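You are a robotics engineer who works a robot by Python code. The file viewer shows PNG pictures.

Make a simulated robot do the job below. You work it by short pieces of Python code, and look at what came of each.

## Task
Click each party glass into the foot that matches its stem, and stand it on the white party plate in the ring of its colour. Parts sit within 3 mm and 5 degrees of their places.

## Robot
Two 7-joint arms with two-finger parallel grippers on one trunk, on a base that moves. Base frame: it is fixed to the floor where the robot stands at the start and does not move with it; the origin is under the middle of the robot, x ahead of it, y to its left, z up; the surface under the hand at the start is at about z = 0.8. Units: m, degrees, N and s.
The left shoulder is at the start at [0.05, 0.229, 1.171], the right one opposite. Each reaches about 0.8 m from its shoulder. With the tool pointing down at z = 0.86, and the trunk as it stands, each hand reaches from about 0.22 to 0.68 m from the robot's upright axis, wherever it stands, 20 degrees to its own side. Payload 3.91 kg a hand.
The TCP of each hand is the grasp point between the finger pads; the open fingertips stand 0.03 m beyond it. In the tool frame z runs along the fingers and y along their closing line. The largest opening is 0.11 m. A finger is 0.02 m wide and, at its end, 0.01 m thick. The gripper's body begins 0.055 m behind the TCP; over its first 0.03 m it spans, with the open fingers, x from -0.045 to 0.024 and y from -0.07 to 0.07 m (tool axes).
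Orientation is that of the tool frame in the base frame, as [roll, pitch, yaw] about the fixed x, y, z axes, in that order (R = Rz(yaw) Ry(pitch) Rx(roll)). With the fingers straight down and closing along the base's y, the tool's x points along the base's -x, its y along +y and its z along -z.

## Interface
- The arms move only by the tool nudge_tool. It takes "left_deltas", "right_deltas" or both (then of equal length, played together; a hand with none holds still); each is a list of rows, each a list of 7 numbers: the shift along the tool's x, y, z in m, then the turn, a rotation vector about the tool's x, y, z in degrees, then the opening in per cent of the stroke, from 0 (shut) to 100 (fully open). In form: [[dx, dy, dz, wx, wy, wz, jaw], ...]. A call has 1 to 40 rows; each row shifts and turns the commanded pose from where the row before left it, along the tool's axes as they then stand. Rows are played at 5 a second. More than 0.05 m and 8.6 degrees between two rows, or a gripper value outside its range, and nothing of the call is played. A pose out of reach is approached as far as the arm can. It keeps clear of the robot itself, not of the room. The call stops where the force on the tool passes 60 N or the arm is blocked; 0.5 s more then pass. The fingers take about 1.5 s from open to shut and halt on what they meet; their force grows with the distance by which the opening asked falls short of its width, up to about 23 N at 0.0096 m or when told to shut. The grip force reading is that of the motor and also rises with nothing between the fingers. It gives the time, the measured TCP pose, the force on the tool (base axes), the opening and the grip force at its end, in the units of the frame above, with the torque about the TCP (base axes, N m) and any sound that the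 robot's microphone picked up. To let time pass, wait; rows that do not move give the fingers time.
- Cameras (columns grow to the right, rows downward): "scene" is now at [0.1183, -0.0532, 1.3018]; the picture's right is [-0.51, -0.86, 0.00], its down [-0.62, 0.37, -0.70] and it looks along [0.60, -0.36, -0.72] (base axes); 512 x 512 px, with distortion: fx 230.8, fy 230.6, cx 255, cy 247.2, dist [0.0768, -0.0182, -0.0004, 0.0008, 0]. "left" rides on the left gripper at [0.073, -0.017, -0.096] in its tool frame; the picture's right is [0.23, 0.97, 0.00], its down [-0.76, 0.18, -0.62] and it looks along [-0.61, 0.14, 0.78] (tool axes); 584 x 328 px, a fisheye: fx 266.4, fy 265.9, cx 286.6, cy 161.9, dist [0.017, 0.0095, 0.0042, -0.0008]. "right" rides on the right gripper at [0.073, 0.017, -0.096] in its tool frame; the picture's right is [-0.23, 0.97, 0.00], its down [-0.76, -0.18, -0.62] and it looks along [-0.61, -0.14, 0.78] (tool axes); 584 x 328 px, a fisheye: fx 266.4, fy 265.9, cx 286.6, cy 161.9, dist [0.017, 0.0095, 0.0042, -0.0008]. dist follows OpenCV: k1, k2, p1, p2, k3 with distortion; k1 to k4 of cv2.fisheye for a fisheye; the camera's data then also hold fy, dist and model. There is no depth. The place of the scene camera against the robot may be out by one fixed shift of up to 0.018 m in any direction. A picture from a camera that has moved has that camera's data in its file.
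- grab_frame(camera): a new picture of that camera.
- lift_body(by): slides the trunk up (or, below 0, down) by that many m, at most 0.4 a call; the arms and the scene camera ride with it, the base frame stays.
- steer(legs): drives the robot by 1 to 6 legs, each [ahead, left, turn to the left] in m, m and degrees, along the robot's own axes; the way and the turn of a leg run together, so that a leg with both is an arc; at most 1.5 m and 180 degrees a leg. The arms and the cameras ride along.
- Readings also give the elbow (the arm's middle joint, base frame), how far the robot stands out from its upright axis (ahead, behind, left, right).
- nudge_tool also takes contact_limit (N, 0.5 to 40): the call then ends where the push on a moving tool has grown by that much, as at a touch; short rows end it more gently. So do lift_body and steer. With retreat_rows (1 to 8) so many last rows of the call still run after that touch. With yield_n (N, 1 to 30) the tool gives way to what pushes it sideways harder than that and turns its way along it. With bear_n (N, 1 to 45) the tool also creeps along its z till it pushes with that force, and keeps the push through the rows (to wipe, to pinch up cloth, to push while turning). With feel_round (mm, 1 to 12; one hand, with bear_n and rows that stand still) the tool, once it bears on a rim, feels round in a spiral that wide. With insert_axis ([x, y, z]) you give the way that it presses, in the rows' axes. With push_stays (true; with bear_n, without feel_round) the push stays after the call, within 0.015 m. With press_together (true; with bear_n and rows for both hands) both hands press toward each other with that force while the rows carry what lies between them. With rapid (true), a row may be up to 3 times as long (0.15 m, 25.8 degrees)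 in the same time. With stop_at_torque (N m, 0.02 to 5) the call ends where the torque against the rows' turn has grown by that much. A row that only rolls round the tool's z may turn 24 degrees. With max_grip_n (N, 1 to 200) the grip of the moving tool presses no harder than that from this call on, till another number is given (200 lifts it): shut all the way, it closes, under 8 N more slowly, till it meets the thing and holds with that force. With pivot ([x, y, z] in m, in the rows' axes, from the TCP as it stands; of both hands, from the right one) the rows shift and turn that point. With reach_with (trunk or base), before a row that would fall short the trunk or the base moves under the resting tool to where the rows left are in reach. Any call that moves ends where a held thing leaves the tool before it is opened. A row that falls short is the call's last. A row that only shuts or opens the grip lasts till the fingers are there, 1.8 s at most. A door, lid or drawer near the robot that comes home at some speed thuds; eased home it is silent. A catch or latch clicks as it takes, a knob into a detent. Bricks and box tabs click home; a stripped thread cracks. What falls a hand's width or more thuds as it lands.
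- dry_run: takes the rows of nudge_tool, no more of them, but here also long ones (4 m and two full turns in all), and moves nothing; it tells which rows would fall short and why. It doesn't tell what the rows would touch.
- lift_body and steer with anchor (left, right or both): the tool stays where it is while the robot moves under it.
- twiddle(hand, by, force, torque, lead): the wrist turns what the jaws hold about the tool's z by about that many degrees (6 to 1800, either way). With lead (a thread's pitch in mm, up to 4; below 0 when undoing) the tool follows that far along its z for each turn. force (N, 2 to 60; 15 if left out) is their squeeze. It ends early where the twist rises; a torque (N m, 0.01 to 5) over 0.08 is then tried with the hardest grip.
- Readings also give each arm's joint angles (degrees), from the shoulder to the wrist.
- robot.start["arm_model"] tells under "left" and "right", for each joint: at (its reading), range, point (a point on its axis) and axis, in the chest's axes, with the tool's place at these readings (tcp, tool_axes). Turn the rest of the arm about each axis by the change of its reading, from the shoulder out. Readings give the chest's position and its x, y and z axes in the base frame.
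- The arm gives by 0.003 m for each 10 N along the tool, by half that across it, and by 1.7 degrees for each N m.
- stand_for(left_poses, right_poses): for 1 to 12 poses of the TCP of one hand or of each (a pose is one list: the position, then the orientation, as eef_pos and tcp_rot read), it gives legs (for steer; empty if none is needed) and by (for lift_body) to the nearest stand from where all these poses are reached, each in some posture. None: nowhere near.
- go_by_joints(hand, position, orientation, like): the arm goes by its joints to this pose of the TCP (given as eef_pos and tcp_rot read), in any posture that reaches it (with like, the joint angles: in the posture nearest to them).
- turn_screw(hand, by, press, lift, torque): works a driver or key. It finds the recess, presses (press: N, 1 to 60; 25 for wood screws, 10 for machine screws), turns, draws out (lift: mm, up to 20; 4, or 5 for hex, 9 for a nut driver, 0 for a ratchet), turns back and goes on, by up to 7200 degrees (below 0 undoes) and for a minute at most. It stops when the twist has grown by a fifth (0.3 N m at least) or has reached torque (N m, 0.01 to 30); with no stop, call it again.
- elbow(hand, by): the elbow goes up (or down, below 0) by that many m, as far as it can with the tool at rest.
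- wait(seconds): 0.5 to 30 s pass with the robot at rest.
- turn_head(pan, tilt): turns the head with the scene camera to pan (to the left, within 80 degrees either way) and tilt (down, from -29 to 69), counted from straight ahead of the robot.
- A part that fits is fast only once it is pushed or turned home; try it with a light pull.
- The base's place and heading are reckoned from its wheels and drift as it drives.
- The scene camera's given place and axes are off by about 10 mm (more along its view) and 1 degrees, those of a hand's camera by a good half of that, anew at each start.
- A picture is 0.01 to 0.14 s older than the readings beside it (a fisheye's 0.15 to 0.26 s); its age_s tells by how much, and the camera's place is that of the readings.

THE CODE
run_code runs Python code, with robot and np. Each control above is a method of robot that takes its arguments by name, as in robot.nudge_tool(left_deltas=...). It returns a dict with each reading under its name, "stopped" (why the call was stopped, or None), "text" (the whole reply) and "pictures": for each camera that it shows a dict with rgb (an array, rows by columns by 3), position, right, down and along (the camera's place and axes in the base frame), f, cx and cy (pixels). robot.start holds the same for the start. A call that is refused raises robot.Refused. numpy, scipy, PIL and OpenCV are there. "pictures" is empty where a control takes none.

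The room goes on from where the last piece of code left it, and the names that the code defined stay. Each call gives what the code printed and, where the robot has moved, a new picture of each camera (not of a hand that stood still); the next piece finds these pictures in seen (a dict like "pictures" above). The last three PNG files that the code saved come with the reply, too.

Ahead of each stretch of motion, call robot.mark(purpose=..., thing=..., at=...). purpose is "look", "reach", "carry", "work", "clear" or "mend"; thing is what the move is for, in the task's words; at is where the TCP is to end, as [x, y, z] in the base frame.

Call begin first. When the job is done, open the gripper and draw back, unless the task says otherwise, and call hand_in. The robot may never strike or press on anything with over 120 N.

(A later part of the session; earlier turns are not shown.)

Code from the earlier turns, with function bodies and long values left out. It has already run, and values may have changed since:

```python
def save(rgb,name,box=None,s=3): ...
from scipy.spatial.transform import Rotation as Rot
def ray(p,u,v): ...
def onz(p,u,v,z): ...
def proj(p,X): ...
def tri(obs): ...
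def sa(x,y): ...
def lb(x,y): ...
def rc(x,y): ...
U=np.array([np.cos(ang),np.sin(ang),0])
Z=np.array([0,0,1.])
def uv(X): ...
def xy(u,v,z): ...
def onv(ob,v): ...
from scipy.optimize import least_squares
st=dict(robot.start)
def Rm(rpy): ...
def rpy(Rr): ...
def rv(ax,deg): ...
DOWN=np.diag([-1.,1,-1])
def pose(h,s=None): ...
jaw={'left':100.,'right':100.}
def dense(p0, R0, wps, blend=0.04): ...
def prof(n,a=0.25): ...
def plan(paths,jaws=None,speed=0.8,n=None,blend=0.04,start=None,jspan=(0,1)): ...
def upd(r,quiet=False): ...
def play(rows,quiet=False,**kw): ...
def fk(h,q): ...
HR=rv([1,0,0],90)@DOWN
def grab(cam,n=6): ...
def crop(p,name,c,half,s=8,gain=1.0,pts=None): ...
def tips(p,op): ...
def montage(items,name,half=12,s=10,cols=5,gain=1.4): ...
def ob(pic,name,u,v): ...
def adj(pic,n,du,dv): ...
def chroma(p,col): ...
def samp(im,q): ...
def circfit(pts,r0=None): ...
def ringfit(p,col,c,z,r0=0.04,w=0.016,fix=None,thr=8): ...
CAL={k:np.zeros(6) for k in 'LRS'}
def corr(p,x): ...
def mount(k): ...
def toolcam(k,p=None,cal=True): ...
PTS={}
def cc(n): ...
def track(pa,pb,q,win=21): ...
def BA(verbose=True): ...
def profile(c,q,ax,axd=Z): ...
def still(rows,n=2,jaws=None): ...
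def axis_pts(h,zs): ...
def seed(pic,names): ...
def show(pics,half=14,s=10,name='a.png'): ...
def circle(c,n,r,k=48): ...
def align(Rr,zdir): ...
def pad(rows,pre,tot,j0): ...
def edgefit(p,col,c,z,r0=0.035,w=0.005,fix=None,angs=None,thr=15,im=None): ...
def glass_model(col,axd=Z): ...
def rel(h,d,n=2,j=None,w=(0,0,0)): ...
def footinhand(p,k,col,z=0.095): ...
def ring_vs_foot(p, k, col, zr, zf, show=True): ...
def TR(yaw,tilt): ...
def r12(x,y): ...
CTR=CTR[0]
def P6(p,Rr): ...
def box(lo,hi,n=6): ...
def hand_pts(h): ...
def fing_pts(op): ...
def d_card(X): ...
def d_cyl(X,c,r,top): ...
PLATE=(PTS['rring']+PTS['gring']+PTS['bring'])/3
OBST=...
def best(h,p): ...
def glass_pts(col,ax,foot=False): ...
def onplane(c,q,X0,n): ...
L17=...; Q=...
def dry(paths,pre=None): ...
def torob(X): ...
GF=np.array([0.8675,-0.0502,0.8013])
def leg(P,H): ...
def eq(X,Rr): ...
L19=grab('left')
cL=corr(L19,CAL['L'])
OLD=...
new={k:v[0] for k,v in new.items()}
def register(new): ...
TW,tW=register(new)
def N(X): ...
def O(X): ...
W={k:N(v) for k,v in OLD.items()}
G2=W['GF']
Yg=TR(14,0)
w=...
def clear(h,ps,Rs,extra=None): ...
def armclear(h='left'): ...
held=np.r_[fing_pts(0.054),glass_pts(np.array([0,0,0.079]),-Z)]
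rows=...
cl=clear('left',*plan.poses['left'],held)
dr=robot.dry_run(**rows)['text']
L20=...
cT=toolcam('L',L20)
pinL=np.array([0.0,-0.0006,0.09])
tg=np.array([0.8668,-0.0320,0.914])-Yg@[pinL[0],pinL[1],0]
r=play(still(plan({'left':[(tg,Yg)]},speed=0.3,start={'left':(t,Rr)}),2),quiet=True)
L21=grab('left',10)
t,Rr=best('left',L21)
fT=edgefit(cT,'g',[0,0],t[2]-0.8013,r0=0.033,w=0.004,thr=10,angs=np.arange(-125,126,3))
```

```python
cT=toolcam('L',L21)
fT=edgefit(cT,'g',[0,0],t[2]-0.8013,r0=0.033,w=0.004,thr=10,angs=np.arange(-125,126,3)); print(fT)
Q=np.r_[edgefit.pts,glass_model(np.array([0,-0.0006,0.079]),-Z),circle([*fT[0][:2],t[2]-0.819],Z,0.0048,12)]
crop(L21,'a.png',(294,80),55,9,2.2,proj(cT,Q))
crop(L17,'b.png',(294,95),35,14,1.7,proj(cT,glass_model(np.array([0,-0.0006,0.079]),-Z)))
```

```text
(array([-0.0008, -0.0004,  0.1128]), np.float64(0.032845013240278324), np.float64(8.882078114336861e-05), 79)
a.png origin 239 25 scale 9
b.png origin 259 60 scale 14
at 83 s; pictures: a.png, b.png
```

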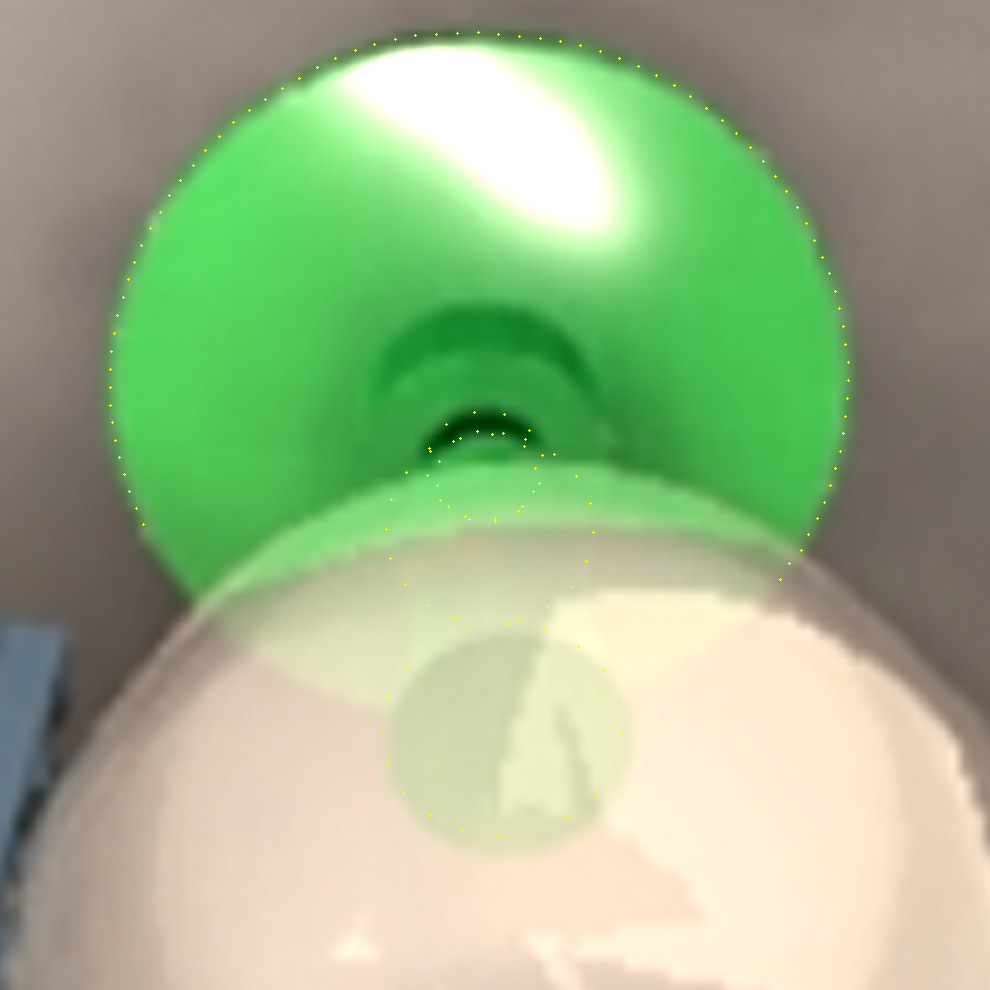

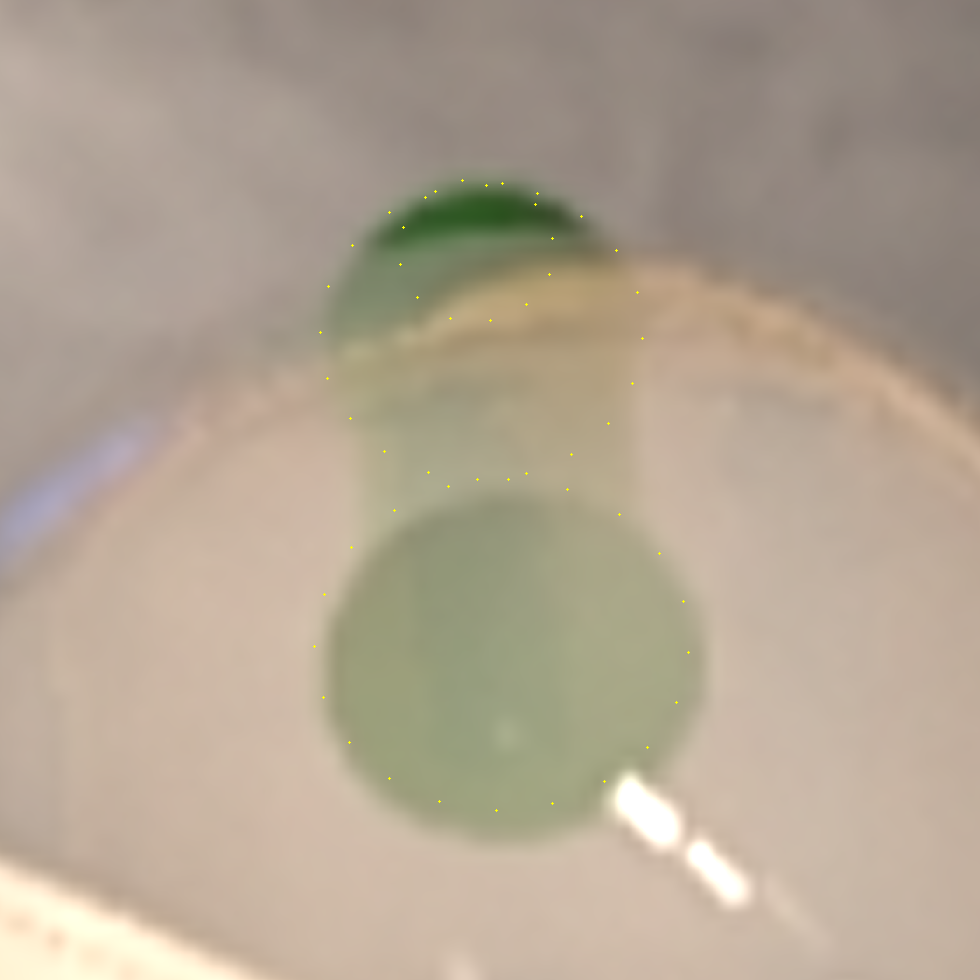

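```python
t21=pose('left')[0]
robot.mark(purpose='work',thing='green party glass into its foot',at=list(map(float,t21+[0,0,-0.016])))
rows={'left_deltas':[[-0.0007,0.0003,0.002,0,0,0,0]]+[[0,0,0.0019,0,0,0,0]]*10}
r=play(rows,contact_limit=16); print(pose('left')[0]-t21,armclear())
L22=grab('left'); t,Rr=best('left',L22); cT=toolcam('L',L22)
f22=edgefit(cT,'g',[0,0],0.096,r0=0.033,w=0.004,thr=10,angs=np.arange(-115,116,3)); print(t,f22)
crop(L22,'a.png',(294,80),55,9,2.0,proj(cT,np.r_[edgefit.pts,glass_model(np.array([0,-0.0006,0.079]),-Z)]))
```

```text
clock: 85.5
left_eef_pos: [0.8669, -0.0319, 0.8975]
left_tcp_rot: [179.9, 0.1, -165.9]
left_wrist_force: [-0.1, 0.6, 4.0]
left_ft_torque: [0.12, 0.06, -0.01]
left_gripper_width: 0.0539
left_grasp_force: 19.3
left_joint angles: [65.0, 61.9, -89.6, 43.0, -81.8, 66.7, -143.8]
left_elbow: [0.6032, 0.0542, 1.203]
right_eef_pos: [0.2849, -0.5712, 1.1413]
right_tcp_rot: [90.3, 0.0, 137.1]
right_wrist_force: [0.2, 0.5, -0.2]
right_ft_torque: [0.0, -0.02, 0.04]
right_gripper_width: 0.0823
right_grasp_force: 0.0
right_joint angles: [-52.1, 140.6, 1.8, 108.4, -127.4, -76.8, -65.4]
right_elbow: [0.0182, -0.6574, 1.4044]
left joints allow a turn about the tool's z of: [20.0, -310.0]
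trunk travel left (down, up): [-0.492, 0.011]
robot x, y, heading: [0.127, -0.1746, -43.0]
stands out: [0.51, 0.295, 0.66, 0.494]
chest position: [0.121, -0.1747, 1.2712]
chest axes: [[0.7344, -0.6787, 0.0004], [0.6787, 0.7344, 0.0004], [-0.0006, -0.0001, 1.0]]
head pan, tilt: [42.0, 50.0]
heard: snap
stops so far: 2
[ 0.0012 -0.0004 -0.0176] ('forearm axis to card', 0.073, 'elbow', array([0.5759, 0.1998, 1.203 ]), 'wrist', array([0.8522, 0.1774, 1.0875]), 'chest', [0.121, -0.1747, 1.2712])
[ 0.8668 -0.0319  0.8967] (array([ 0.0006, -0.0001,  0.096 ]), np.float64(0.03288723938729361), np.float64(0.00011025370594077571), 74)
a.png origin 239 25 scale 9
at 86 s; pictures: scene, left, a.png
```

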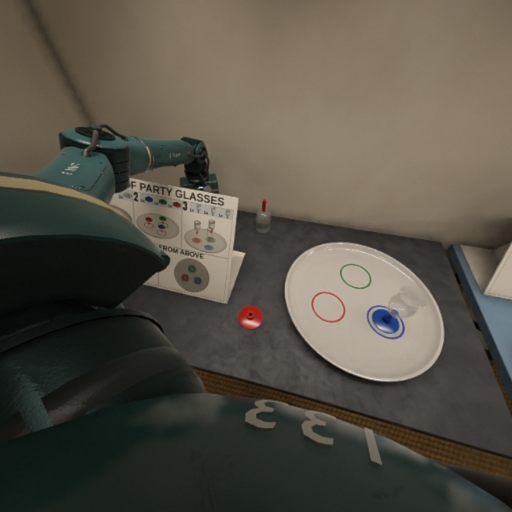

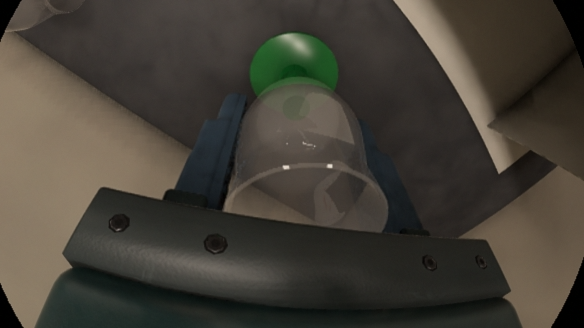

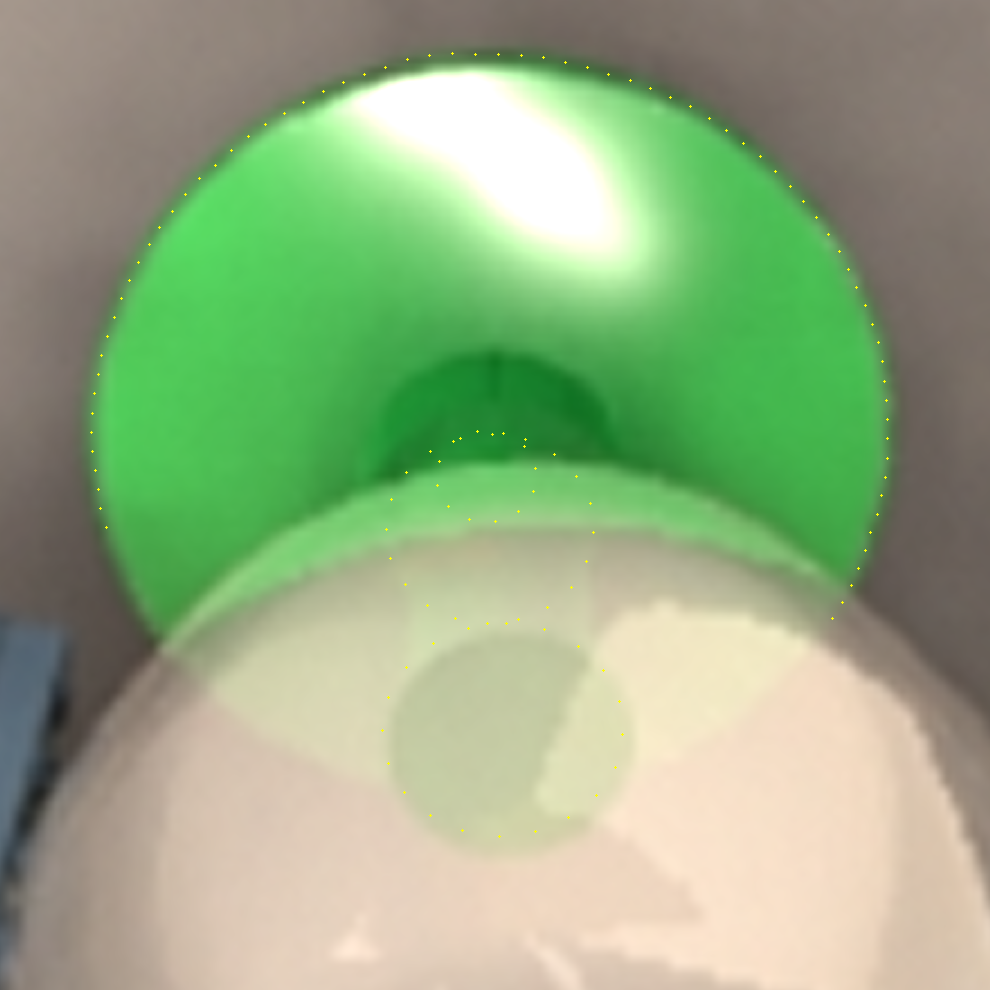

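```python
robot.mark(purpose='work',thing='green party glass (light pull)',at=list(map(float,t+[0,0,0.025])))
r=play(still(rel('left',[0,0,0.027],3),1),quiet=True); print(r['left_eef_pos'],r['left_wrist_force'],r.get('heard'))
L23=grab('left',3); f23=edgefit(toolcam('L',L23),'g',[0,0],0.096,r0=0.033,w=0.005,thr=10,angs=np.arange(-115,116,3)); print(f23)
heldf=np.r_[fing_pts(0.054),glass_pts(np.array([0,0,0.079]),-Z,True)]
if abs(f22[1]-f23[1])<0.0004:
    t,Rr=best('left',L23); RY=TR(-45,0); hv=np.array([*W['gring'][:2],0.914])-RY@[f23[0][0],f23[0][1],0]
    rows=plan({'left':[([t[0],t[1],1.065],Rr),(N(xy(0.83,-0.08,1.075)),TR(-15,0)),([hv[0],hv[1],0.985],RY),(hv,RY)]},speed=0.7,blend=0.04,start={'left':(t,Rr)})
    cl=clear('left',*plan.poses['left'],heldf); dr=robot.dry_run(**rows)['text']; print(cl,dr)
    if 'every row' in dr and min(cl[k] for k in('card','wall','blue','red'))>0.02:
        robot.mark(purpose='carry',thing='green party glass',at=list(map(float,hv)))
        r=play(still(rows,2)); print(armclear())
        L24=grab('left'); t,Rr=best('left',L24); print(t,hv)
        o=ring_vs_foot(L24,'L','g',t[2]-0.8055,0.096)
```

```text
[0.8661, -0.0308, 0.9183] [-0.7, 0.0, -0.7] None
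(array([ 0.0004, -0.0005,  0.096 ]), np.float64(0.03302028409234618), np.float64(0.00012363340876932194), 73)
{'card': 0.027, 'wall': 0.032, 'table': 0.016, 'blue': 0.055, 'red': 0.044, 'plate': 0.0, 'rfoot': 0.249} every row is in reach
clock: 93.1
left_eef_pos: [0.641, -0.5169, 0.9171]
left_tcp_rot: [-179.8, 0.1, 135.0]
left_wrist_force: [0.0, -1.0, -0.4]
left_mean force: [0.21, 0.02, -0.81]
left_ft_torque: [-0.01, -0.01, 0.02]
left_gripper_width: 0.0539
left_grasp_force: 19.6
left_joint angles: [74.2, 2.4, -91.5, 29.8, -95.9, 75.1, -153.9]
left_elbow: [0.528, -0.2487, 1.1872]
right_eef_pos: [0.2854, -0.5712, 1.1412]
right_tcp_rot: [90.3, -0.1, 137.1]
right_wrist_force: [-0.5, 1.0, 0.0]
right_mean force: [-0.18, 0.38, 0.22]
right_ft_torque: [0.0, 0.03, 0.0]
right_gripper_width: 0.0823
right_grasp_force: 0.0
right_joint angles: [-52.1, 140.6, 1.8, 108.4, -127.4, -76.8, -65.4]
right_elbow: [0.0182, -0.6574, 1.4044]
left joints allow a turn about the tool's z of: [10.0, -320.0]
trunk travel left (down, up): [-0.492, 0.011]
robot x, y, heading: [0.127, -0.1746, -43.0]
stands out: [0.659, 0.295, 0.295, 0.493]
chest position: [0.1216, -0.1746, 1.2711]
chest axes: [[0.7344, -0.6787, 0.0], [0.6787, 0.7344, 0.0], [0.0, 0.0, 1.0]]
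head pan, tilt: [42.0, 50.0]
stops so far: 2
('forearm axis to card', 0.221, 'elbow', array([ 0.5736, -0.1122,  1.1872]), 'wrist', array([ 0.7463, -0.3458,  1.1071]), 'chest', [0.1216, -0.1746, 1.2711])
[ 0.6408 -0.516   0.9168] [ 0.6419 -0.5162  0.914 ]
ring outer (array([-0.0017,  0.0014,  0.1113]), np.float64(0.04568704823982673), np.float64(5.6946043417677866e-05), 60)
foot (array([ 0.0002, -0.0005,  0.096 ]), np.float64(0.03307147765400853), np.float64(8.861003524442482e-05), 50)
ring inner (array([-0.0018,  0.0014,  0.1113]), np.float64(0.04092383083104418), np.float64(6.9522003491293e-05), 60)
a.png origin 222 15 scale 6
at 93 s; pictures: scene, left, a.png
```

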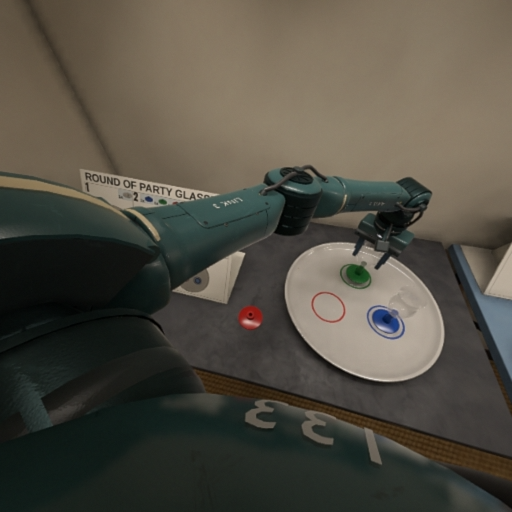

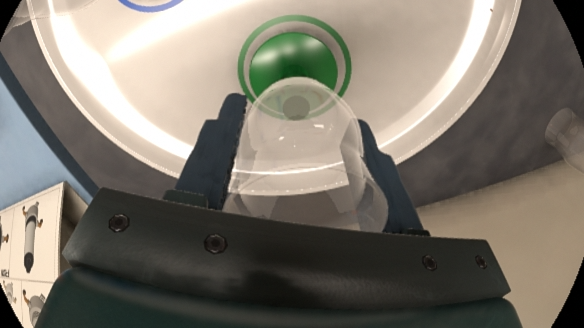

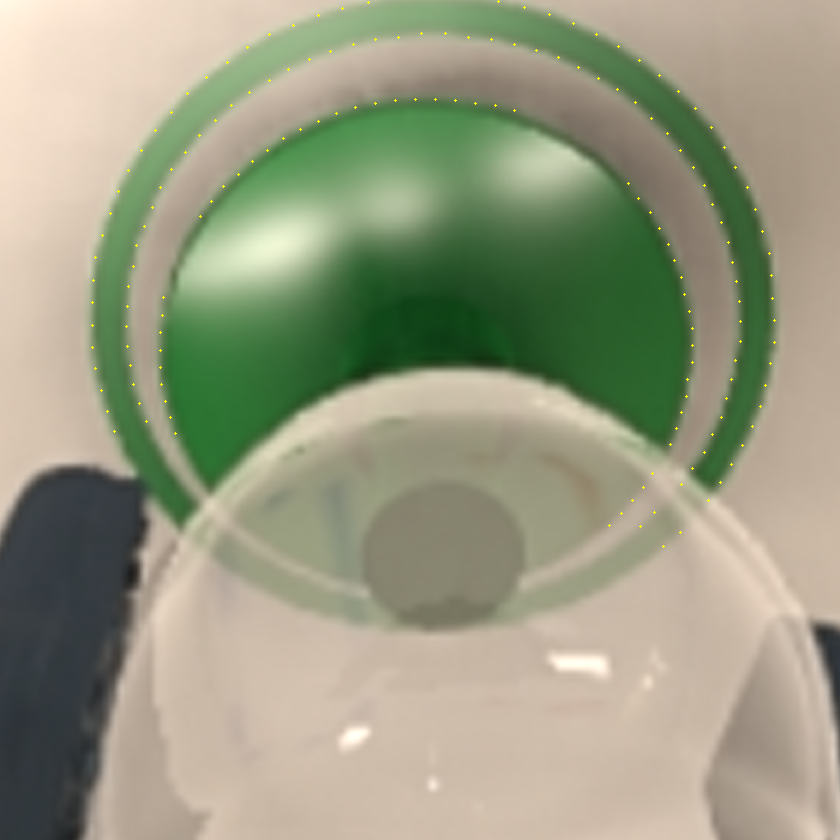

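```python
t24,Rr=pose('left')
robot.mark(purpose='carry',thing='green party glass',at=list(map(float,t24+Rr@[-0.0017,0.0019,0.014])))
rows={'left_deltas':[[-0.00085,0.00095,0.004,0,0,0,0]]*2+[[0,0,0.0015,0,0,0,0]]*9}
print(robot.dry_run(**rows)['text'])
r=play(rows,contact_limit=2.5); print(pose('left')[0]-t24)
L25=grab('left')
o=ring_vs_foot(L25,'L','g',0.0972,0.096)
```

```text
every row is in reach
clock: 95.2
left_eef_pos: [0.6429, -0.5171, 0.9032]
left_tcp_rot: [-179.8, 0.0, 134.9]
left_wrist_force: [0.3, 0.2, 0.0]
left_ft_torque: [-0.01, 0.01, -0.01]
left_gripper_width: 0.0539
left_grasp_force: 18.7
left_joint angles: [72.8, -0.1, -91.5, 24.3, -95.7, 73.6, -156.9]
left_elbow: [0.5165, -0.2563, 1.1796]
right_eef_pos: [0.2854, -0.5712, 1.1411]
right_tcp_rot: [90.3, -0.1, 137.1]
right_wrist_force: [-0.1, 0.5, 0.3]
right_ft_torque: [0.0, -0.01, 0.0]
right_gripper_width: 0.0823
right_grasp_force: 0.0
right_joint angles: [-52.1, 140.6, 1.8, 108.4, -127.4, -76.8, -65.4]
right_elbow: [0.0182, -0.6574, 1.4044]
left joints allow a turn about the tool's z of: [10.0, -330.0]
trunk travel left (down, up): [-0.491, 0.012]
robot x, y, heading: [0.127, -0.1746, -43.0]
stands out: [0.66, 0.295, 0.295, 0.493]
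chest position: [0.1215, -0.1746, 1.2711]
chest axes: [[0.7344, -0.6787, 0.0], [0.6787, 0.7344, 0.0], [0.0, 0.0, 1.0]]
head pan, tilt: [42.0, 50.0]
stops so far: 2
stopped in row 8 (left hand): the force on the tool changed by as much as was asked; the commanded pose now lies on the row's line, as far along as the tool got
[ 0.0019 -0.0002 -0.0139]
ring outer (array([-0.0005, -0.0001,  0.0972]), np.float64(0.045733524789278945), np.float64(6.022431629758296e-05), 59)
foot (array([ 0.0003, -0.0005,  0.096 ]), np.float64(0.03308569477904839), np.float64(9.86666343805731e-05), 53)
ring inner (array([-0.0006, -0.0001,  0.0972]), np.float64(0.04097122295951407), np.float64(5.4784706355608115e-05), 59)
a.png origin 222 15 scale 6
at 95 s; pictures: scene, left, a.png
```

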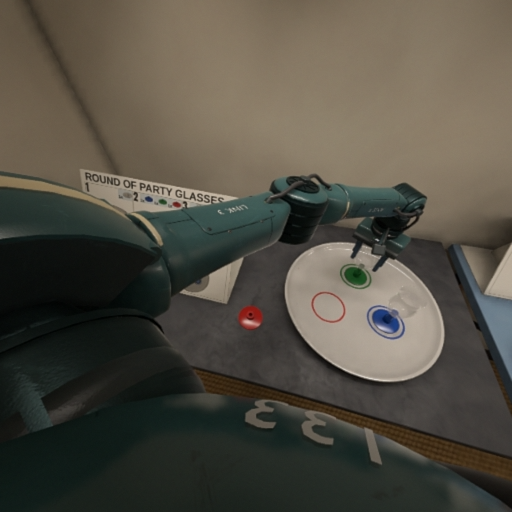

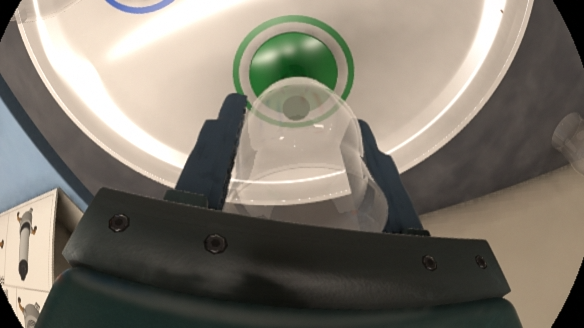

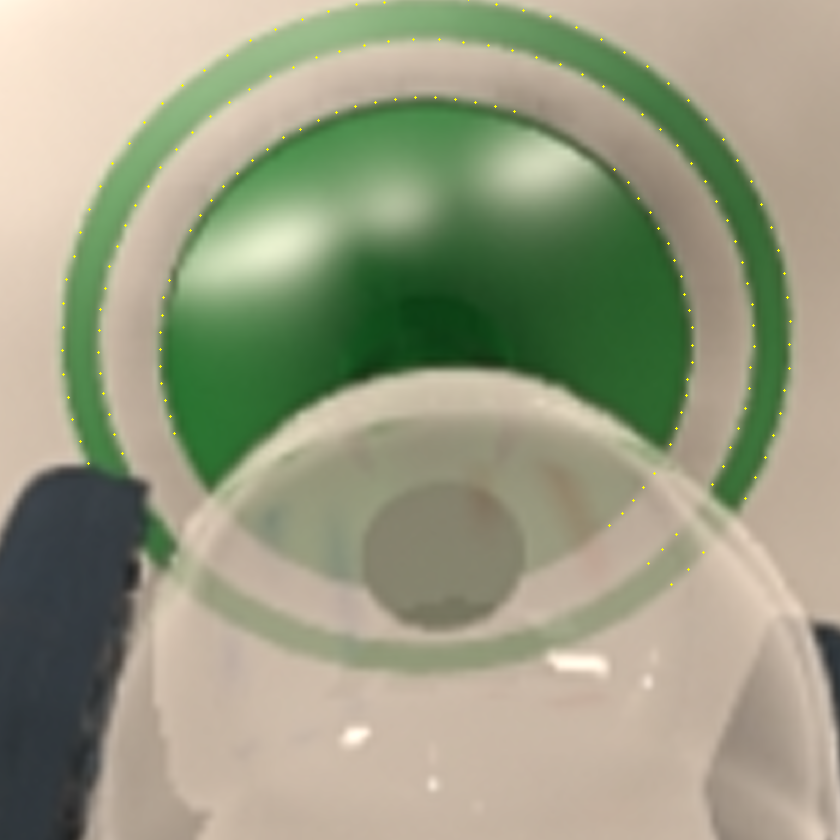

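```python
RR=TR(-5,18); Ar=np.array([*W['RED'][:2],0.9165]); pre=Ar-0.03*RR[:,2]+[0,0,0.03]
t,Rr=best('left',L25)
jaw['left']=75
rows=plan({'left':[(t+[0,0,0.11],Rr),(pre+[0,0,0.04],RR),(pre,RR)]},{'left':35},speed=0.65,blend=0.025,jspan=(0.5,0.9),start={'left':(t,Rr)}); jaw['left']=0
OBST['green']=(OLD['gring'],0.028,0.941); del OBST['red']
cl=clear('left',*plan.poses['left'],fing_pts(0.0825)); dr=robot.dry_run(**rows)['text']; print(cl,dr,clear('left',[Ar],[RR]))
if 'every row' in dr and cl['card']>0.02 and cl['wall']>0.02 and cl['green']>0.01:
    robot.mark(purpose='clear',thing='green party glass',at=list(map(float,t+[0,0,0.11])))
    r=play({'left_deltas':[[0,0,0,0,0,0,75]]},quiet=True)
    robot.mark(purpose='reach',thing='red party glass',at=list(map(float,Ar)))
    r=play(still(rows,2)); print(armclear())
    L26=grab('left'); c=corr(L26,CAL['L'])
    crop(L26,'a.png',(295,85),(100,85),5,1.6,proj(c,glass_model(np.array([*Ar[:2],0.917]),-Z)))
```

```text
{'card': 0.055, 'wall': 0.047, 'table': 0.072, 'blue': 0.051, 'plate': 0.044, 'rfoot': 0.267, 'green': 0.012} every row is in reach {'card': 0.054, 'wall': 0.038, 'table': 0.158, 'blue': 0.333, 'plate': 0.149, 'rfoot': 0.235, 'green': 0.23}
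clock: 100.7
left_eef_pos: [0.8418, -0.2364, 0.9754]
left_tcp_rot: [179.7, 17.8, 175.0]
left_wrist_force: [-0.7, 0.0, 0.3]
left_mean force: [0.16, 0.01, 0.08]
left_ft_torque: [0.0, 0.03, -0.01]
left_gripper_width: 0.0388
left_grasp_force: 0.0
left_joint angles: [77.7, 54.6, -92.0, 70.6, -108.7, 66.7, -120.8]
left_elbow: [0.6202, 0.007, 1.2261]
right_eef_pos: [0.2854, -0.5712, 1.1412]
right_tcp_rot: [90.3, -0.1, 137.1]
right_wrist_force: [0.2, 0.6, 0.7]
right_mean force: [-0.13, 0.09, -0.04]
right_ft_torque: [0.03, 0.0, 0.01]
right_gripper_width: 0.0823
right_grasp_force: 0.1
right_joint angles: [-52.1, 140.6, 1.8, 108.4, -127.4, -76.8, -65.4]
right_elbow: [0.0182, -0.6574, 1.4044]
left joints allow a turn about the tool's z of: [50.0, -300.0]
trunk travel left (down, up): [-0.491, 0.012]
robot x, y, heading: [0.127, -0.1746, -43.0]
stands out: [0.611, 0.295, 0.529, 0.493]
chest position: [0.1215, -0.1746, 1.2711]
chest axes: [[0.7344, -0.6787, 0.0], [0.6787, 0.7344, 0.0], [0.0, 0.0, 1.0]]
head pan, tilt: [42.0, 50.0]
stops so far: 2
('forearm axis to card', 0.118, 'elbow', array([0.6034, 0.1579, 1.2261]), 'wrist', array([ 0.8185, -0.0365,  1.1563]), 'chest', [0.1215, -0.1746, 1.2711])
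a.png origin 195 0 scale 5
at 101 s; pictures: scene, left, a.png
```

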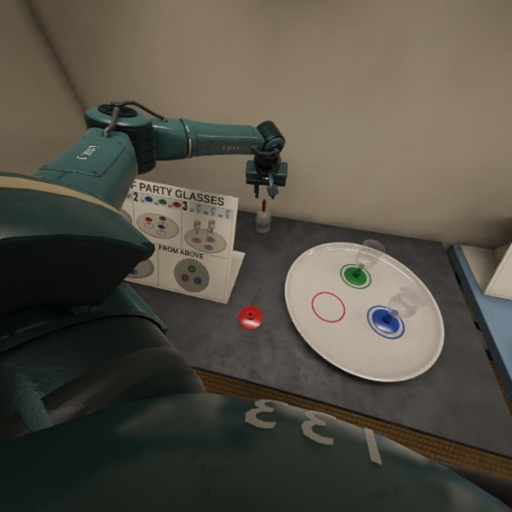

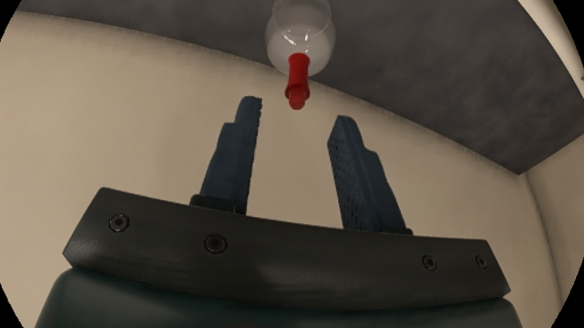

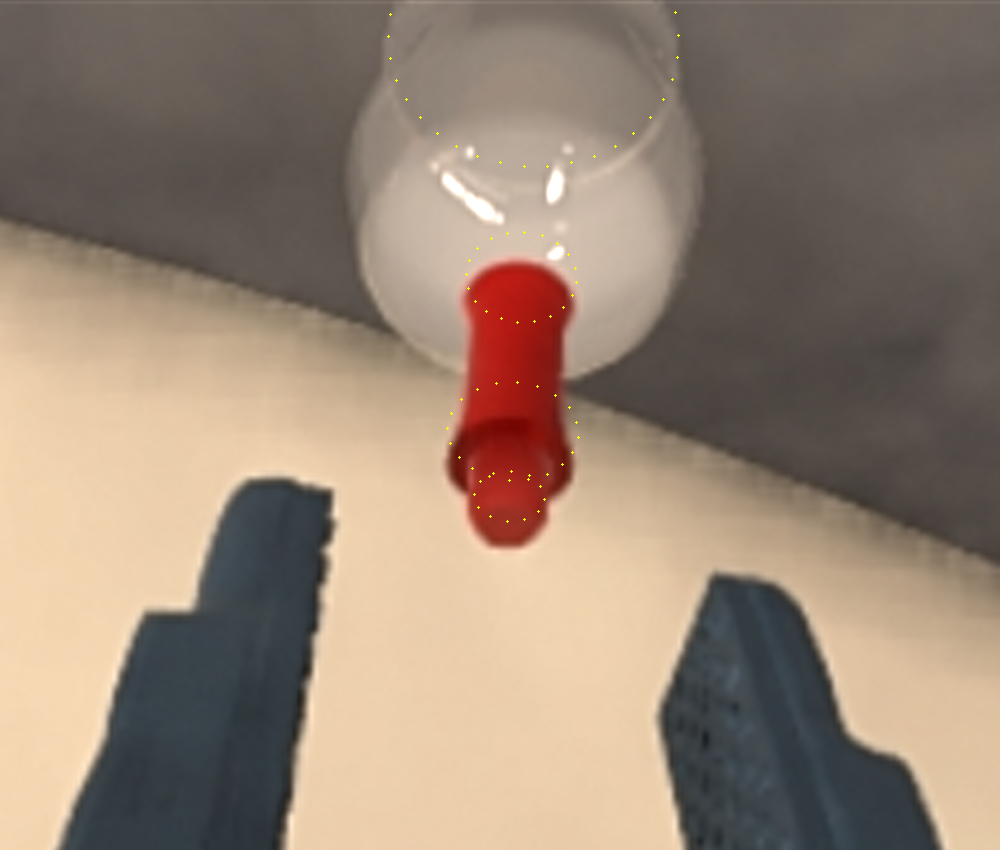

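```python
est=[onz(c,195+x/5,y/5,z) for x,y,z in [(507,525,0.9285),(510,464,0.917),(519,304,0.882)]]; print(np.array(est),Ar)
Ar[:2]=np.mean(est,0)[:2]
rows=still(plan({'left':[(Ar,RR)]},{'left':28},speed=0.35,start={'left':best('left',L26)}),2)
r=play(rows,quiet=True); print(pose('left')[0]-Ar,r['left_wrist_force'],r['stopped'],armclear())
if np.linalg.norm(pose('left')[0]-Ar)<0.0035 and not r['stopped']:
    r=play({'left_deltas':[[0,0,0,0,0,0,0]]*2},max_grip_n=20)
L27=grab('left'); c=corr(L27,CAL['L'])
crop(L27,'a.png',(295,100),(100,100),5,1.6,proj(c,glass_model(np.array([*Ar[:2],0.917]),-Z)))
```

```text
[[ 0.8582 -0.2373  0.9285]
 [ 0.8588 -0.2373  0.917 ]
 [ 0.8588 -0.2373  0.882 ]] [ 0.8536 -0.2378  0.9165]
[0.002  0.0002 0.0013] [0.0, -0.2, 0.3] None ('forearm axis to card', 0.08, 'elbow', array([0.6057, 0.1296, 1.2017]), 'wrist', array([ 0.8358, -0.0317,  1.0984]), 'chest', [0.1215, -0.1746, 1.2711])
clock: 103.6
left_eef_pos: [0.8607, -0.2374, 0.9177]
left_tcp_rot: [-179.9, 18.1, 175.1]
left_wrist_force: [-0.5, -0.2, -0.1]
left_mean force: [-0.12, 0.02, 0.18]
left_ft_torque: [0.01, 0.0, -0.02]
left_gripper_width: 0.0132
left_grasp_force: 18.5
left_joint angles: [71.6, 48.6, -92.1, 58.1, -107.7, 58.6, -125.3]
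left_elbow: [0.6158, -0.0211, 1.2017]
right_eef_pos: [0.2854, -0.5712, 1.1412]
right_tcp_rot: [90.3, -0.1, 137.1]
right_wrist_force: [-0.2, 0.5, 0.4]
right_mean force: [-0.19, 0.12, -0.17]
right_ft_torque: [-0.02, -0.02, -0.01]
right_gripper_width: 0.0823
right_grasp_force: 0.0
right_joint angles: [-52.1, 140.6, 1.8, 108.4, -127.4, -76.8, -65.4]
right_elbow: [0.0182, -0.6574, 1.4044]
left joints allow a turn about the tool's z of: [40.0, -300.0]
trunk travel left (down, up): [-0.491, 0.012]
robot x, y, heading: [0.127, -0.1746, -43.0]
stands out: [0.625, 0.295, 0.508, 0.493]
chest position: [0.1215, -0.1746, 1.2711]
chest axes: [[0.7344, -0.6787, 0.0], [0.6787, 0.7344, 0.0], [0.0, 0.0, 1.0]]
head pan, tilt: [42.0, 50.0]
stops so far: 2
a.png origin 195 0 scale 5
at 104 s; pictures: scene, left, a.png
```

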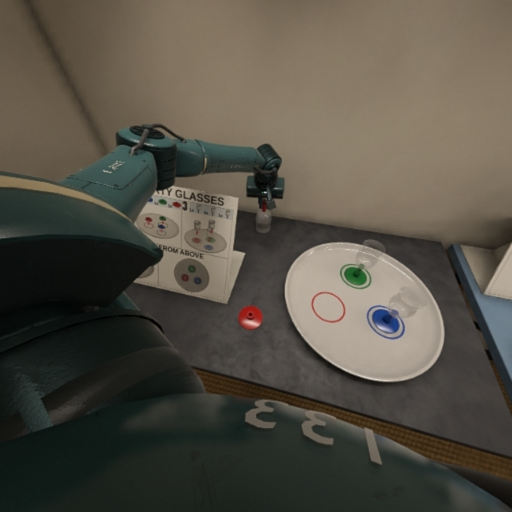

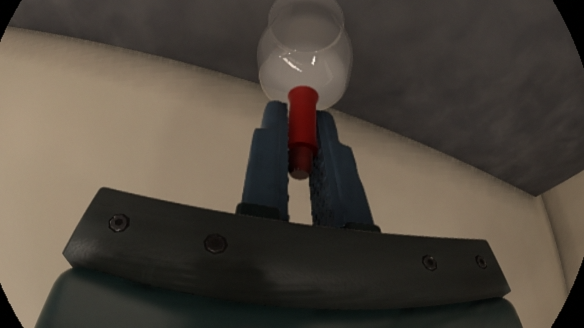

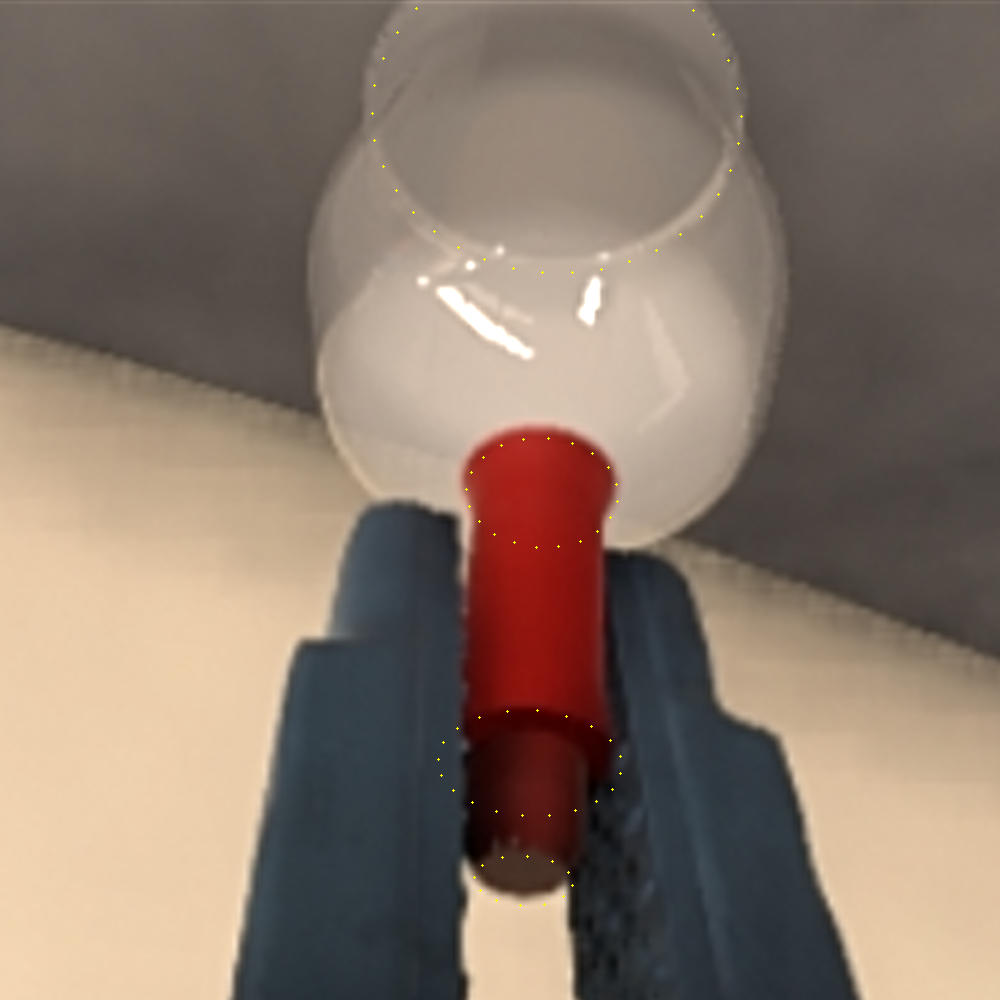

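```python
t,Rr=best('left',L27)
c=corr(L27,CAL['L'])
colT=Rr.T@(np.array([*Ar[:2],0.917])-t); axT=Rr.T@np.array([-0.012,0,-1]); axT/=np.linalg.norm(axT); print(colT,axT)
def frame(): return np.array(st['chest position'],float),np.array(st['chest axes'],float).T
def RB(p,Rr=None):
    c0,Rc=frame(); Rz=rv(Z,np.degrees(np.arctan2(Rc[1,0],Rc[0,0]))); q=np.array([c0[0],c0[1],0])+Rz@np.array(p,float)
    return q if Rr is None else (q,Rz@Rr)
def ik(h,p,Rr,q0):
    c0,Rc=frame(); p=Rc.T@(p-c0); Rr=Rc.T@Rr
    def f(q):
        t,R2,_=fk(h,q); return np.r_[(t-p)*1000,np.degrees(Rot.from_matrix(Rr.T@R2).as_rotvec())*3,(q-q0)*0.01]
    s=least_squares(f,q0); return s.x,s.fun[:6]
print(frame())
pR,RRr=RB([0.38,-0.20,1.15],rv([1,0,0],45)@DOWN)
q,e=ik('right',pR,RRr,np.array([52,60,-42,110,-62,88,-148.])); print(q,e)
q0=np.array(st['right_joint angles']); c0,Rc=frame()
for s in np.linspace(0,1,7):
    t2,R2,pts=fk('right',q0+(q-q0)*s); print(t2+[0,0,c0[2]],R2[:,2],pts[3]+[0,0,c0[2]])
```

```text
[ 0.0018  0.0001 -0.0006] [0.322  0.0006 0.9467]
(array([ 0.1215, -0.1746,  1.2711]), array([[ 0.7344,  0.6787,  0.    ],
       [-0.6787,  0.7344,  0.    ],
       [ 0.    ,  0.    ,  1.    ]]))
[  48.7717   68.8141  -39.1499  118.4295  -64.218    75.2747 -137.1798] [ 0.0006 -0.0002  0.0001  0.0001  0.001  -0.0004]
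[ 0.3897 -0.1802  1.1403] [ 0.005   1.     -0.0034] [ 0.2516 -0.4252  1.4028]
[ 0.4701 -0.2636  1.1604] [ 0.5255  0.835  -0.1634] [ 0.1773 -0.4722  1.4165]
[ 0.5033 -0.3541  1.1681] [ 0.8214  0.5129 -0.2495] [ 0.1115 -0.5078  1.3935]
[ 0.4997 -0.3963  1.1463] [ 0.8618  0.3142 -0.3983] [ 0.071  -0.5305  1.3431]
[ 0.4807 -0.3634  1.118 ] [ 0.7264  0.3815 -0.5717] [ 0.0657 -0.5391  1.2819]
[ 0.4445 -0.2789  1.1178] [ 0.4336  0.6049 -0.6679] [ 0.0962 -0.5333  1.229 ]
[ 0.38 -0.2   1.15] [-0.      0.7071 -0.7071] [ 0.1533 -0.5135  1.2012]
at 104 s; pictures: none, as the robot has not moved
```

```python
robot.mark(purpose='mend',thing='right wrist posture',at=list(map(float,pR)))
r=upd(robot.go_by_joints(hand='right',position=list(map(float,pR)),orientation=list(map(float,rpy(RRr))),like=list(map(float,q))))
```

```text
clock: 107.6
left_eef_pos: [0.8607, -0.2373, 0.9177]
left_tcp_rot: [-180.0, 18.2, 175.1]
left_wrist_force: [0.3, -0.3, 0.1]
left_ft_torque: [0.0, 0.04, 0.01]
left_gripper_width: 0.0132
left_grasp_force: 19.1
left_joint angles: [71.5, 48.6, -92.1, 58.0, -107.7, 58.5, -125.3]
left_elbow: [0.6158, -0.0211, 1.2017]
right_eef_pos: [0.2647, -0.5786, 1.1499]
right_tcp_rot: [135.4, 0.1, 137.1]
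right_wrist_force: [-0.7, -0.3, 0.4]
right_ft_torque: [-0.01, -0.02, 0.0]
right_gripper_width: 0.0823
right_grasp_force: 0.1
right_joint angles: [47.3, 68.4, -37.3, 118.5, -65.0, 76.0, -136.8]
right_elbow: [-0.1148, -0.6562, 1.2007]
trunk travel left (down, up): [-0.491, 0.012]
robot x, y, heading: [0.127, -0.1746, -43.0]
stands out: [0.625, 0.295, 0.508, 0.584]
chest position: [0.1216, -0.1746, 1.2716]
chest axes: [[0.7344, -0.6787, 0.0], [0.6787, 0.7344, 0.0], [0.0, 0.0, 1.0]]
head pan, tilt: [42.0, 50.0]
stops so far: 2
at 108 s; pictures: scene, right
```

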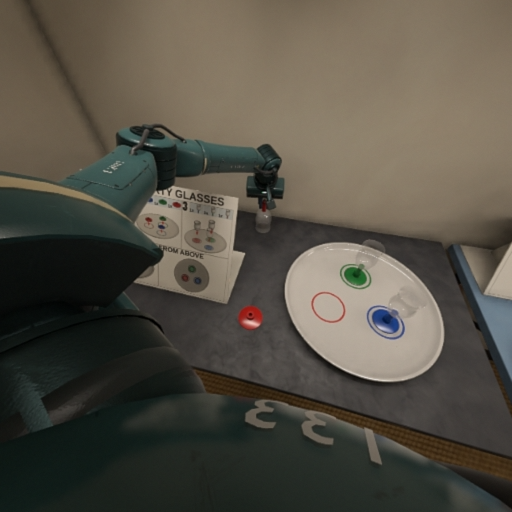

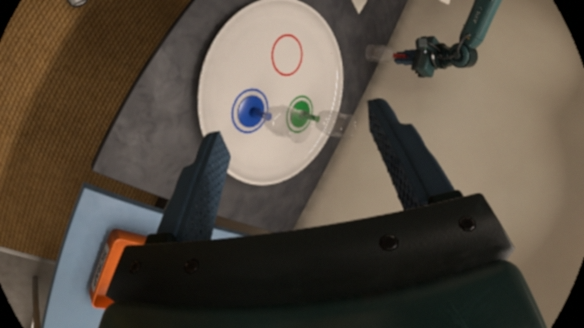

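```python
t,Rr=best('left',L27); Zr=rv(Z,-9)
hc=np.array([0.43,0.0,1.14])
pl,Rl=RB(hc,Zr@rv([1,0,0],-90)@TR(0,18.8)); pr,Rr2=RB(hc+Zr@[0,-0.172,0],Zr@HR)
rows=plan({'left':[(t+[-0.015,-0.005,0.07],Rr),(N(xy(0.68,-0.17,1.12)),TR(-25,18)),(pl,Rl)]},speed=0.75,blend=0.04,start={'left':(t,Rr)})
cl=clear('left',*plan.poses['left'],np.r_[fing_pts(0.013),glass_pts(colT,axT)])
n=len(rows['left_deltas']); b=plan({'right':[(pr,Rr2)]},speed=0.6)['right_deltas']; rows['right_deltas']=pad(b,n-len(b),n,jaw['right'])
dr=robot.dry_run(**rows)['text']; print(n,cl,dr)
if 'every row' in dr and min(cl[k] for k in('card','wall','blue','green'))>0.025:
    robot.mark(purpose='carry',thing='red party glass',at=list(map(float,pl)))
    r=play(still(rows,2)); print(armclear())
    L28=grab('left');R28=grab('right');S28=grab('scene')
    t,Rr=best('left',L28); col=t+Rr@colT; axw=Rr@axT; Q=glass_model(col,axw); print(col,axw)
    crop(R28,'a.png',(292,92),60,8,1.3,proj(corr(R28,CAL['R']),Q))
    crop(L28,'b.png',(300,100),(100,100),4,1.3,proj(corr(L28,CAL['L']),Q))
    crop(S28,'c.png',proj(S28,col+axw*0.06)[0],(80,80),6,1.5,proj(corr(S28,CAL['S']),Q))
```

```text
32 {'card': 0.053, 'wall': 0.031, 'table': 0.001, 'blue': 0.113, 'plate': 0.11, 'rfoot': 0.206, 'green': 0.128} every row is in reach
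clock: 114.5
left_eef_pos: [0.4394, -0.4655, 1.1411]
left_tcp_rot: [-89.7, -0.1, 147.1]
left_wrist_force: [0.4, 0.4, -0.5]
left_mean force: [0.05, -0.27, -0.48]
left_ft_torque: [-0.03, 0.02, 0.01]
left_gripper_width: 0.0132
left_grasp_force: 18.7
left_joint angles: [40.9, 42.1, -54.5, 112.2, -54.3, 26.3, -156.0]
left_elbow: [0.5691, -0.0092, 1.0979]
right_eef_pos: [0.3019, -0.572, 1.1405]
right_tcp_rot: [89.4, -0.2, 128.5]
right_wrist_force: [-0.5, -1.5, -0.1]
right_mean force: [0.12, 0.23, -0.11]
right_ft_torque: [0.0, 0.0, -0.04]
right_gripper_width: 0.0823
right_grasp_force: 0.1
right_joint angles: [10.5, 54.3, -14.8, 112.2, -40.8, 54.8, -166.7]
right_elbow: [-0.1262, -0.5943, 1.0936]
left joints allow a turn about the tool's z of: [30.0, -360.0]
right joints allow a turn about the tool's z of: [360.0, -20.0]
trunk travel left (down, up): [-0.491, 0.012]
robot x, y, heading: [0.127, -0.1746, -43.0]
stands out: [0.465, 0.295, 0.496, 0.551]
chest position: [0.1215, -0.1747, 1.2711]
chest axes: [[0.7344, -0.6787, 0.0], [0.6787, 0.7344, 0.0001], [0.0, -0.0001, 1.0]]
head pan, tilt: [42.0, 50.0]
stops so far: 2
('forearm axis to card', 0.144, 'elbow', array([0.5575, 0.1302, 1.0979]), 'wrist', array([ 0.6012, -0.1645,  1.1401]), 'chest', [0.1215, -0.1747, 1.2711])
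[ 0.4379 -0.4629  1.1407] [-0.7842 -0.6205  0.0032]
a.png origin 232 32 scale 8
b.png origin 200 0 scale 4
c.png origin 429 205 scale 6
at 115 s; pictures: scene, right, left, a.png, b.png, c.png
```

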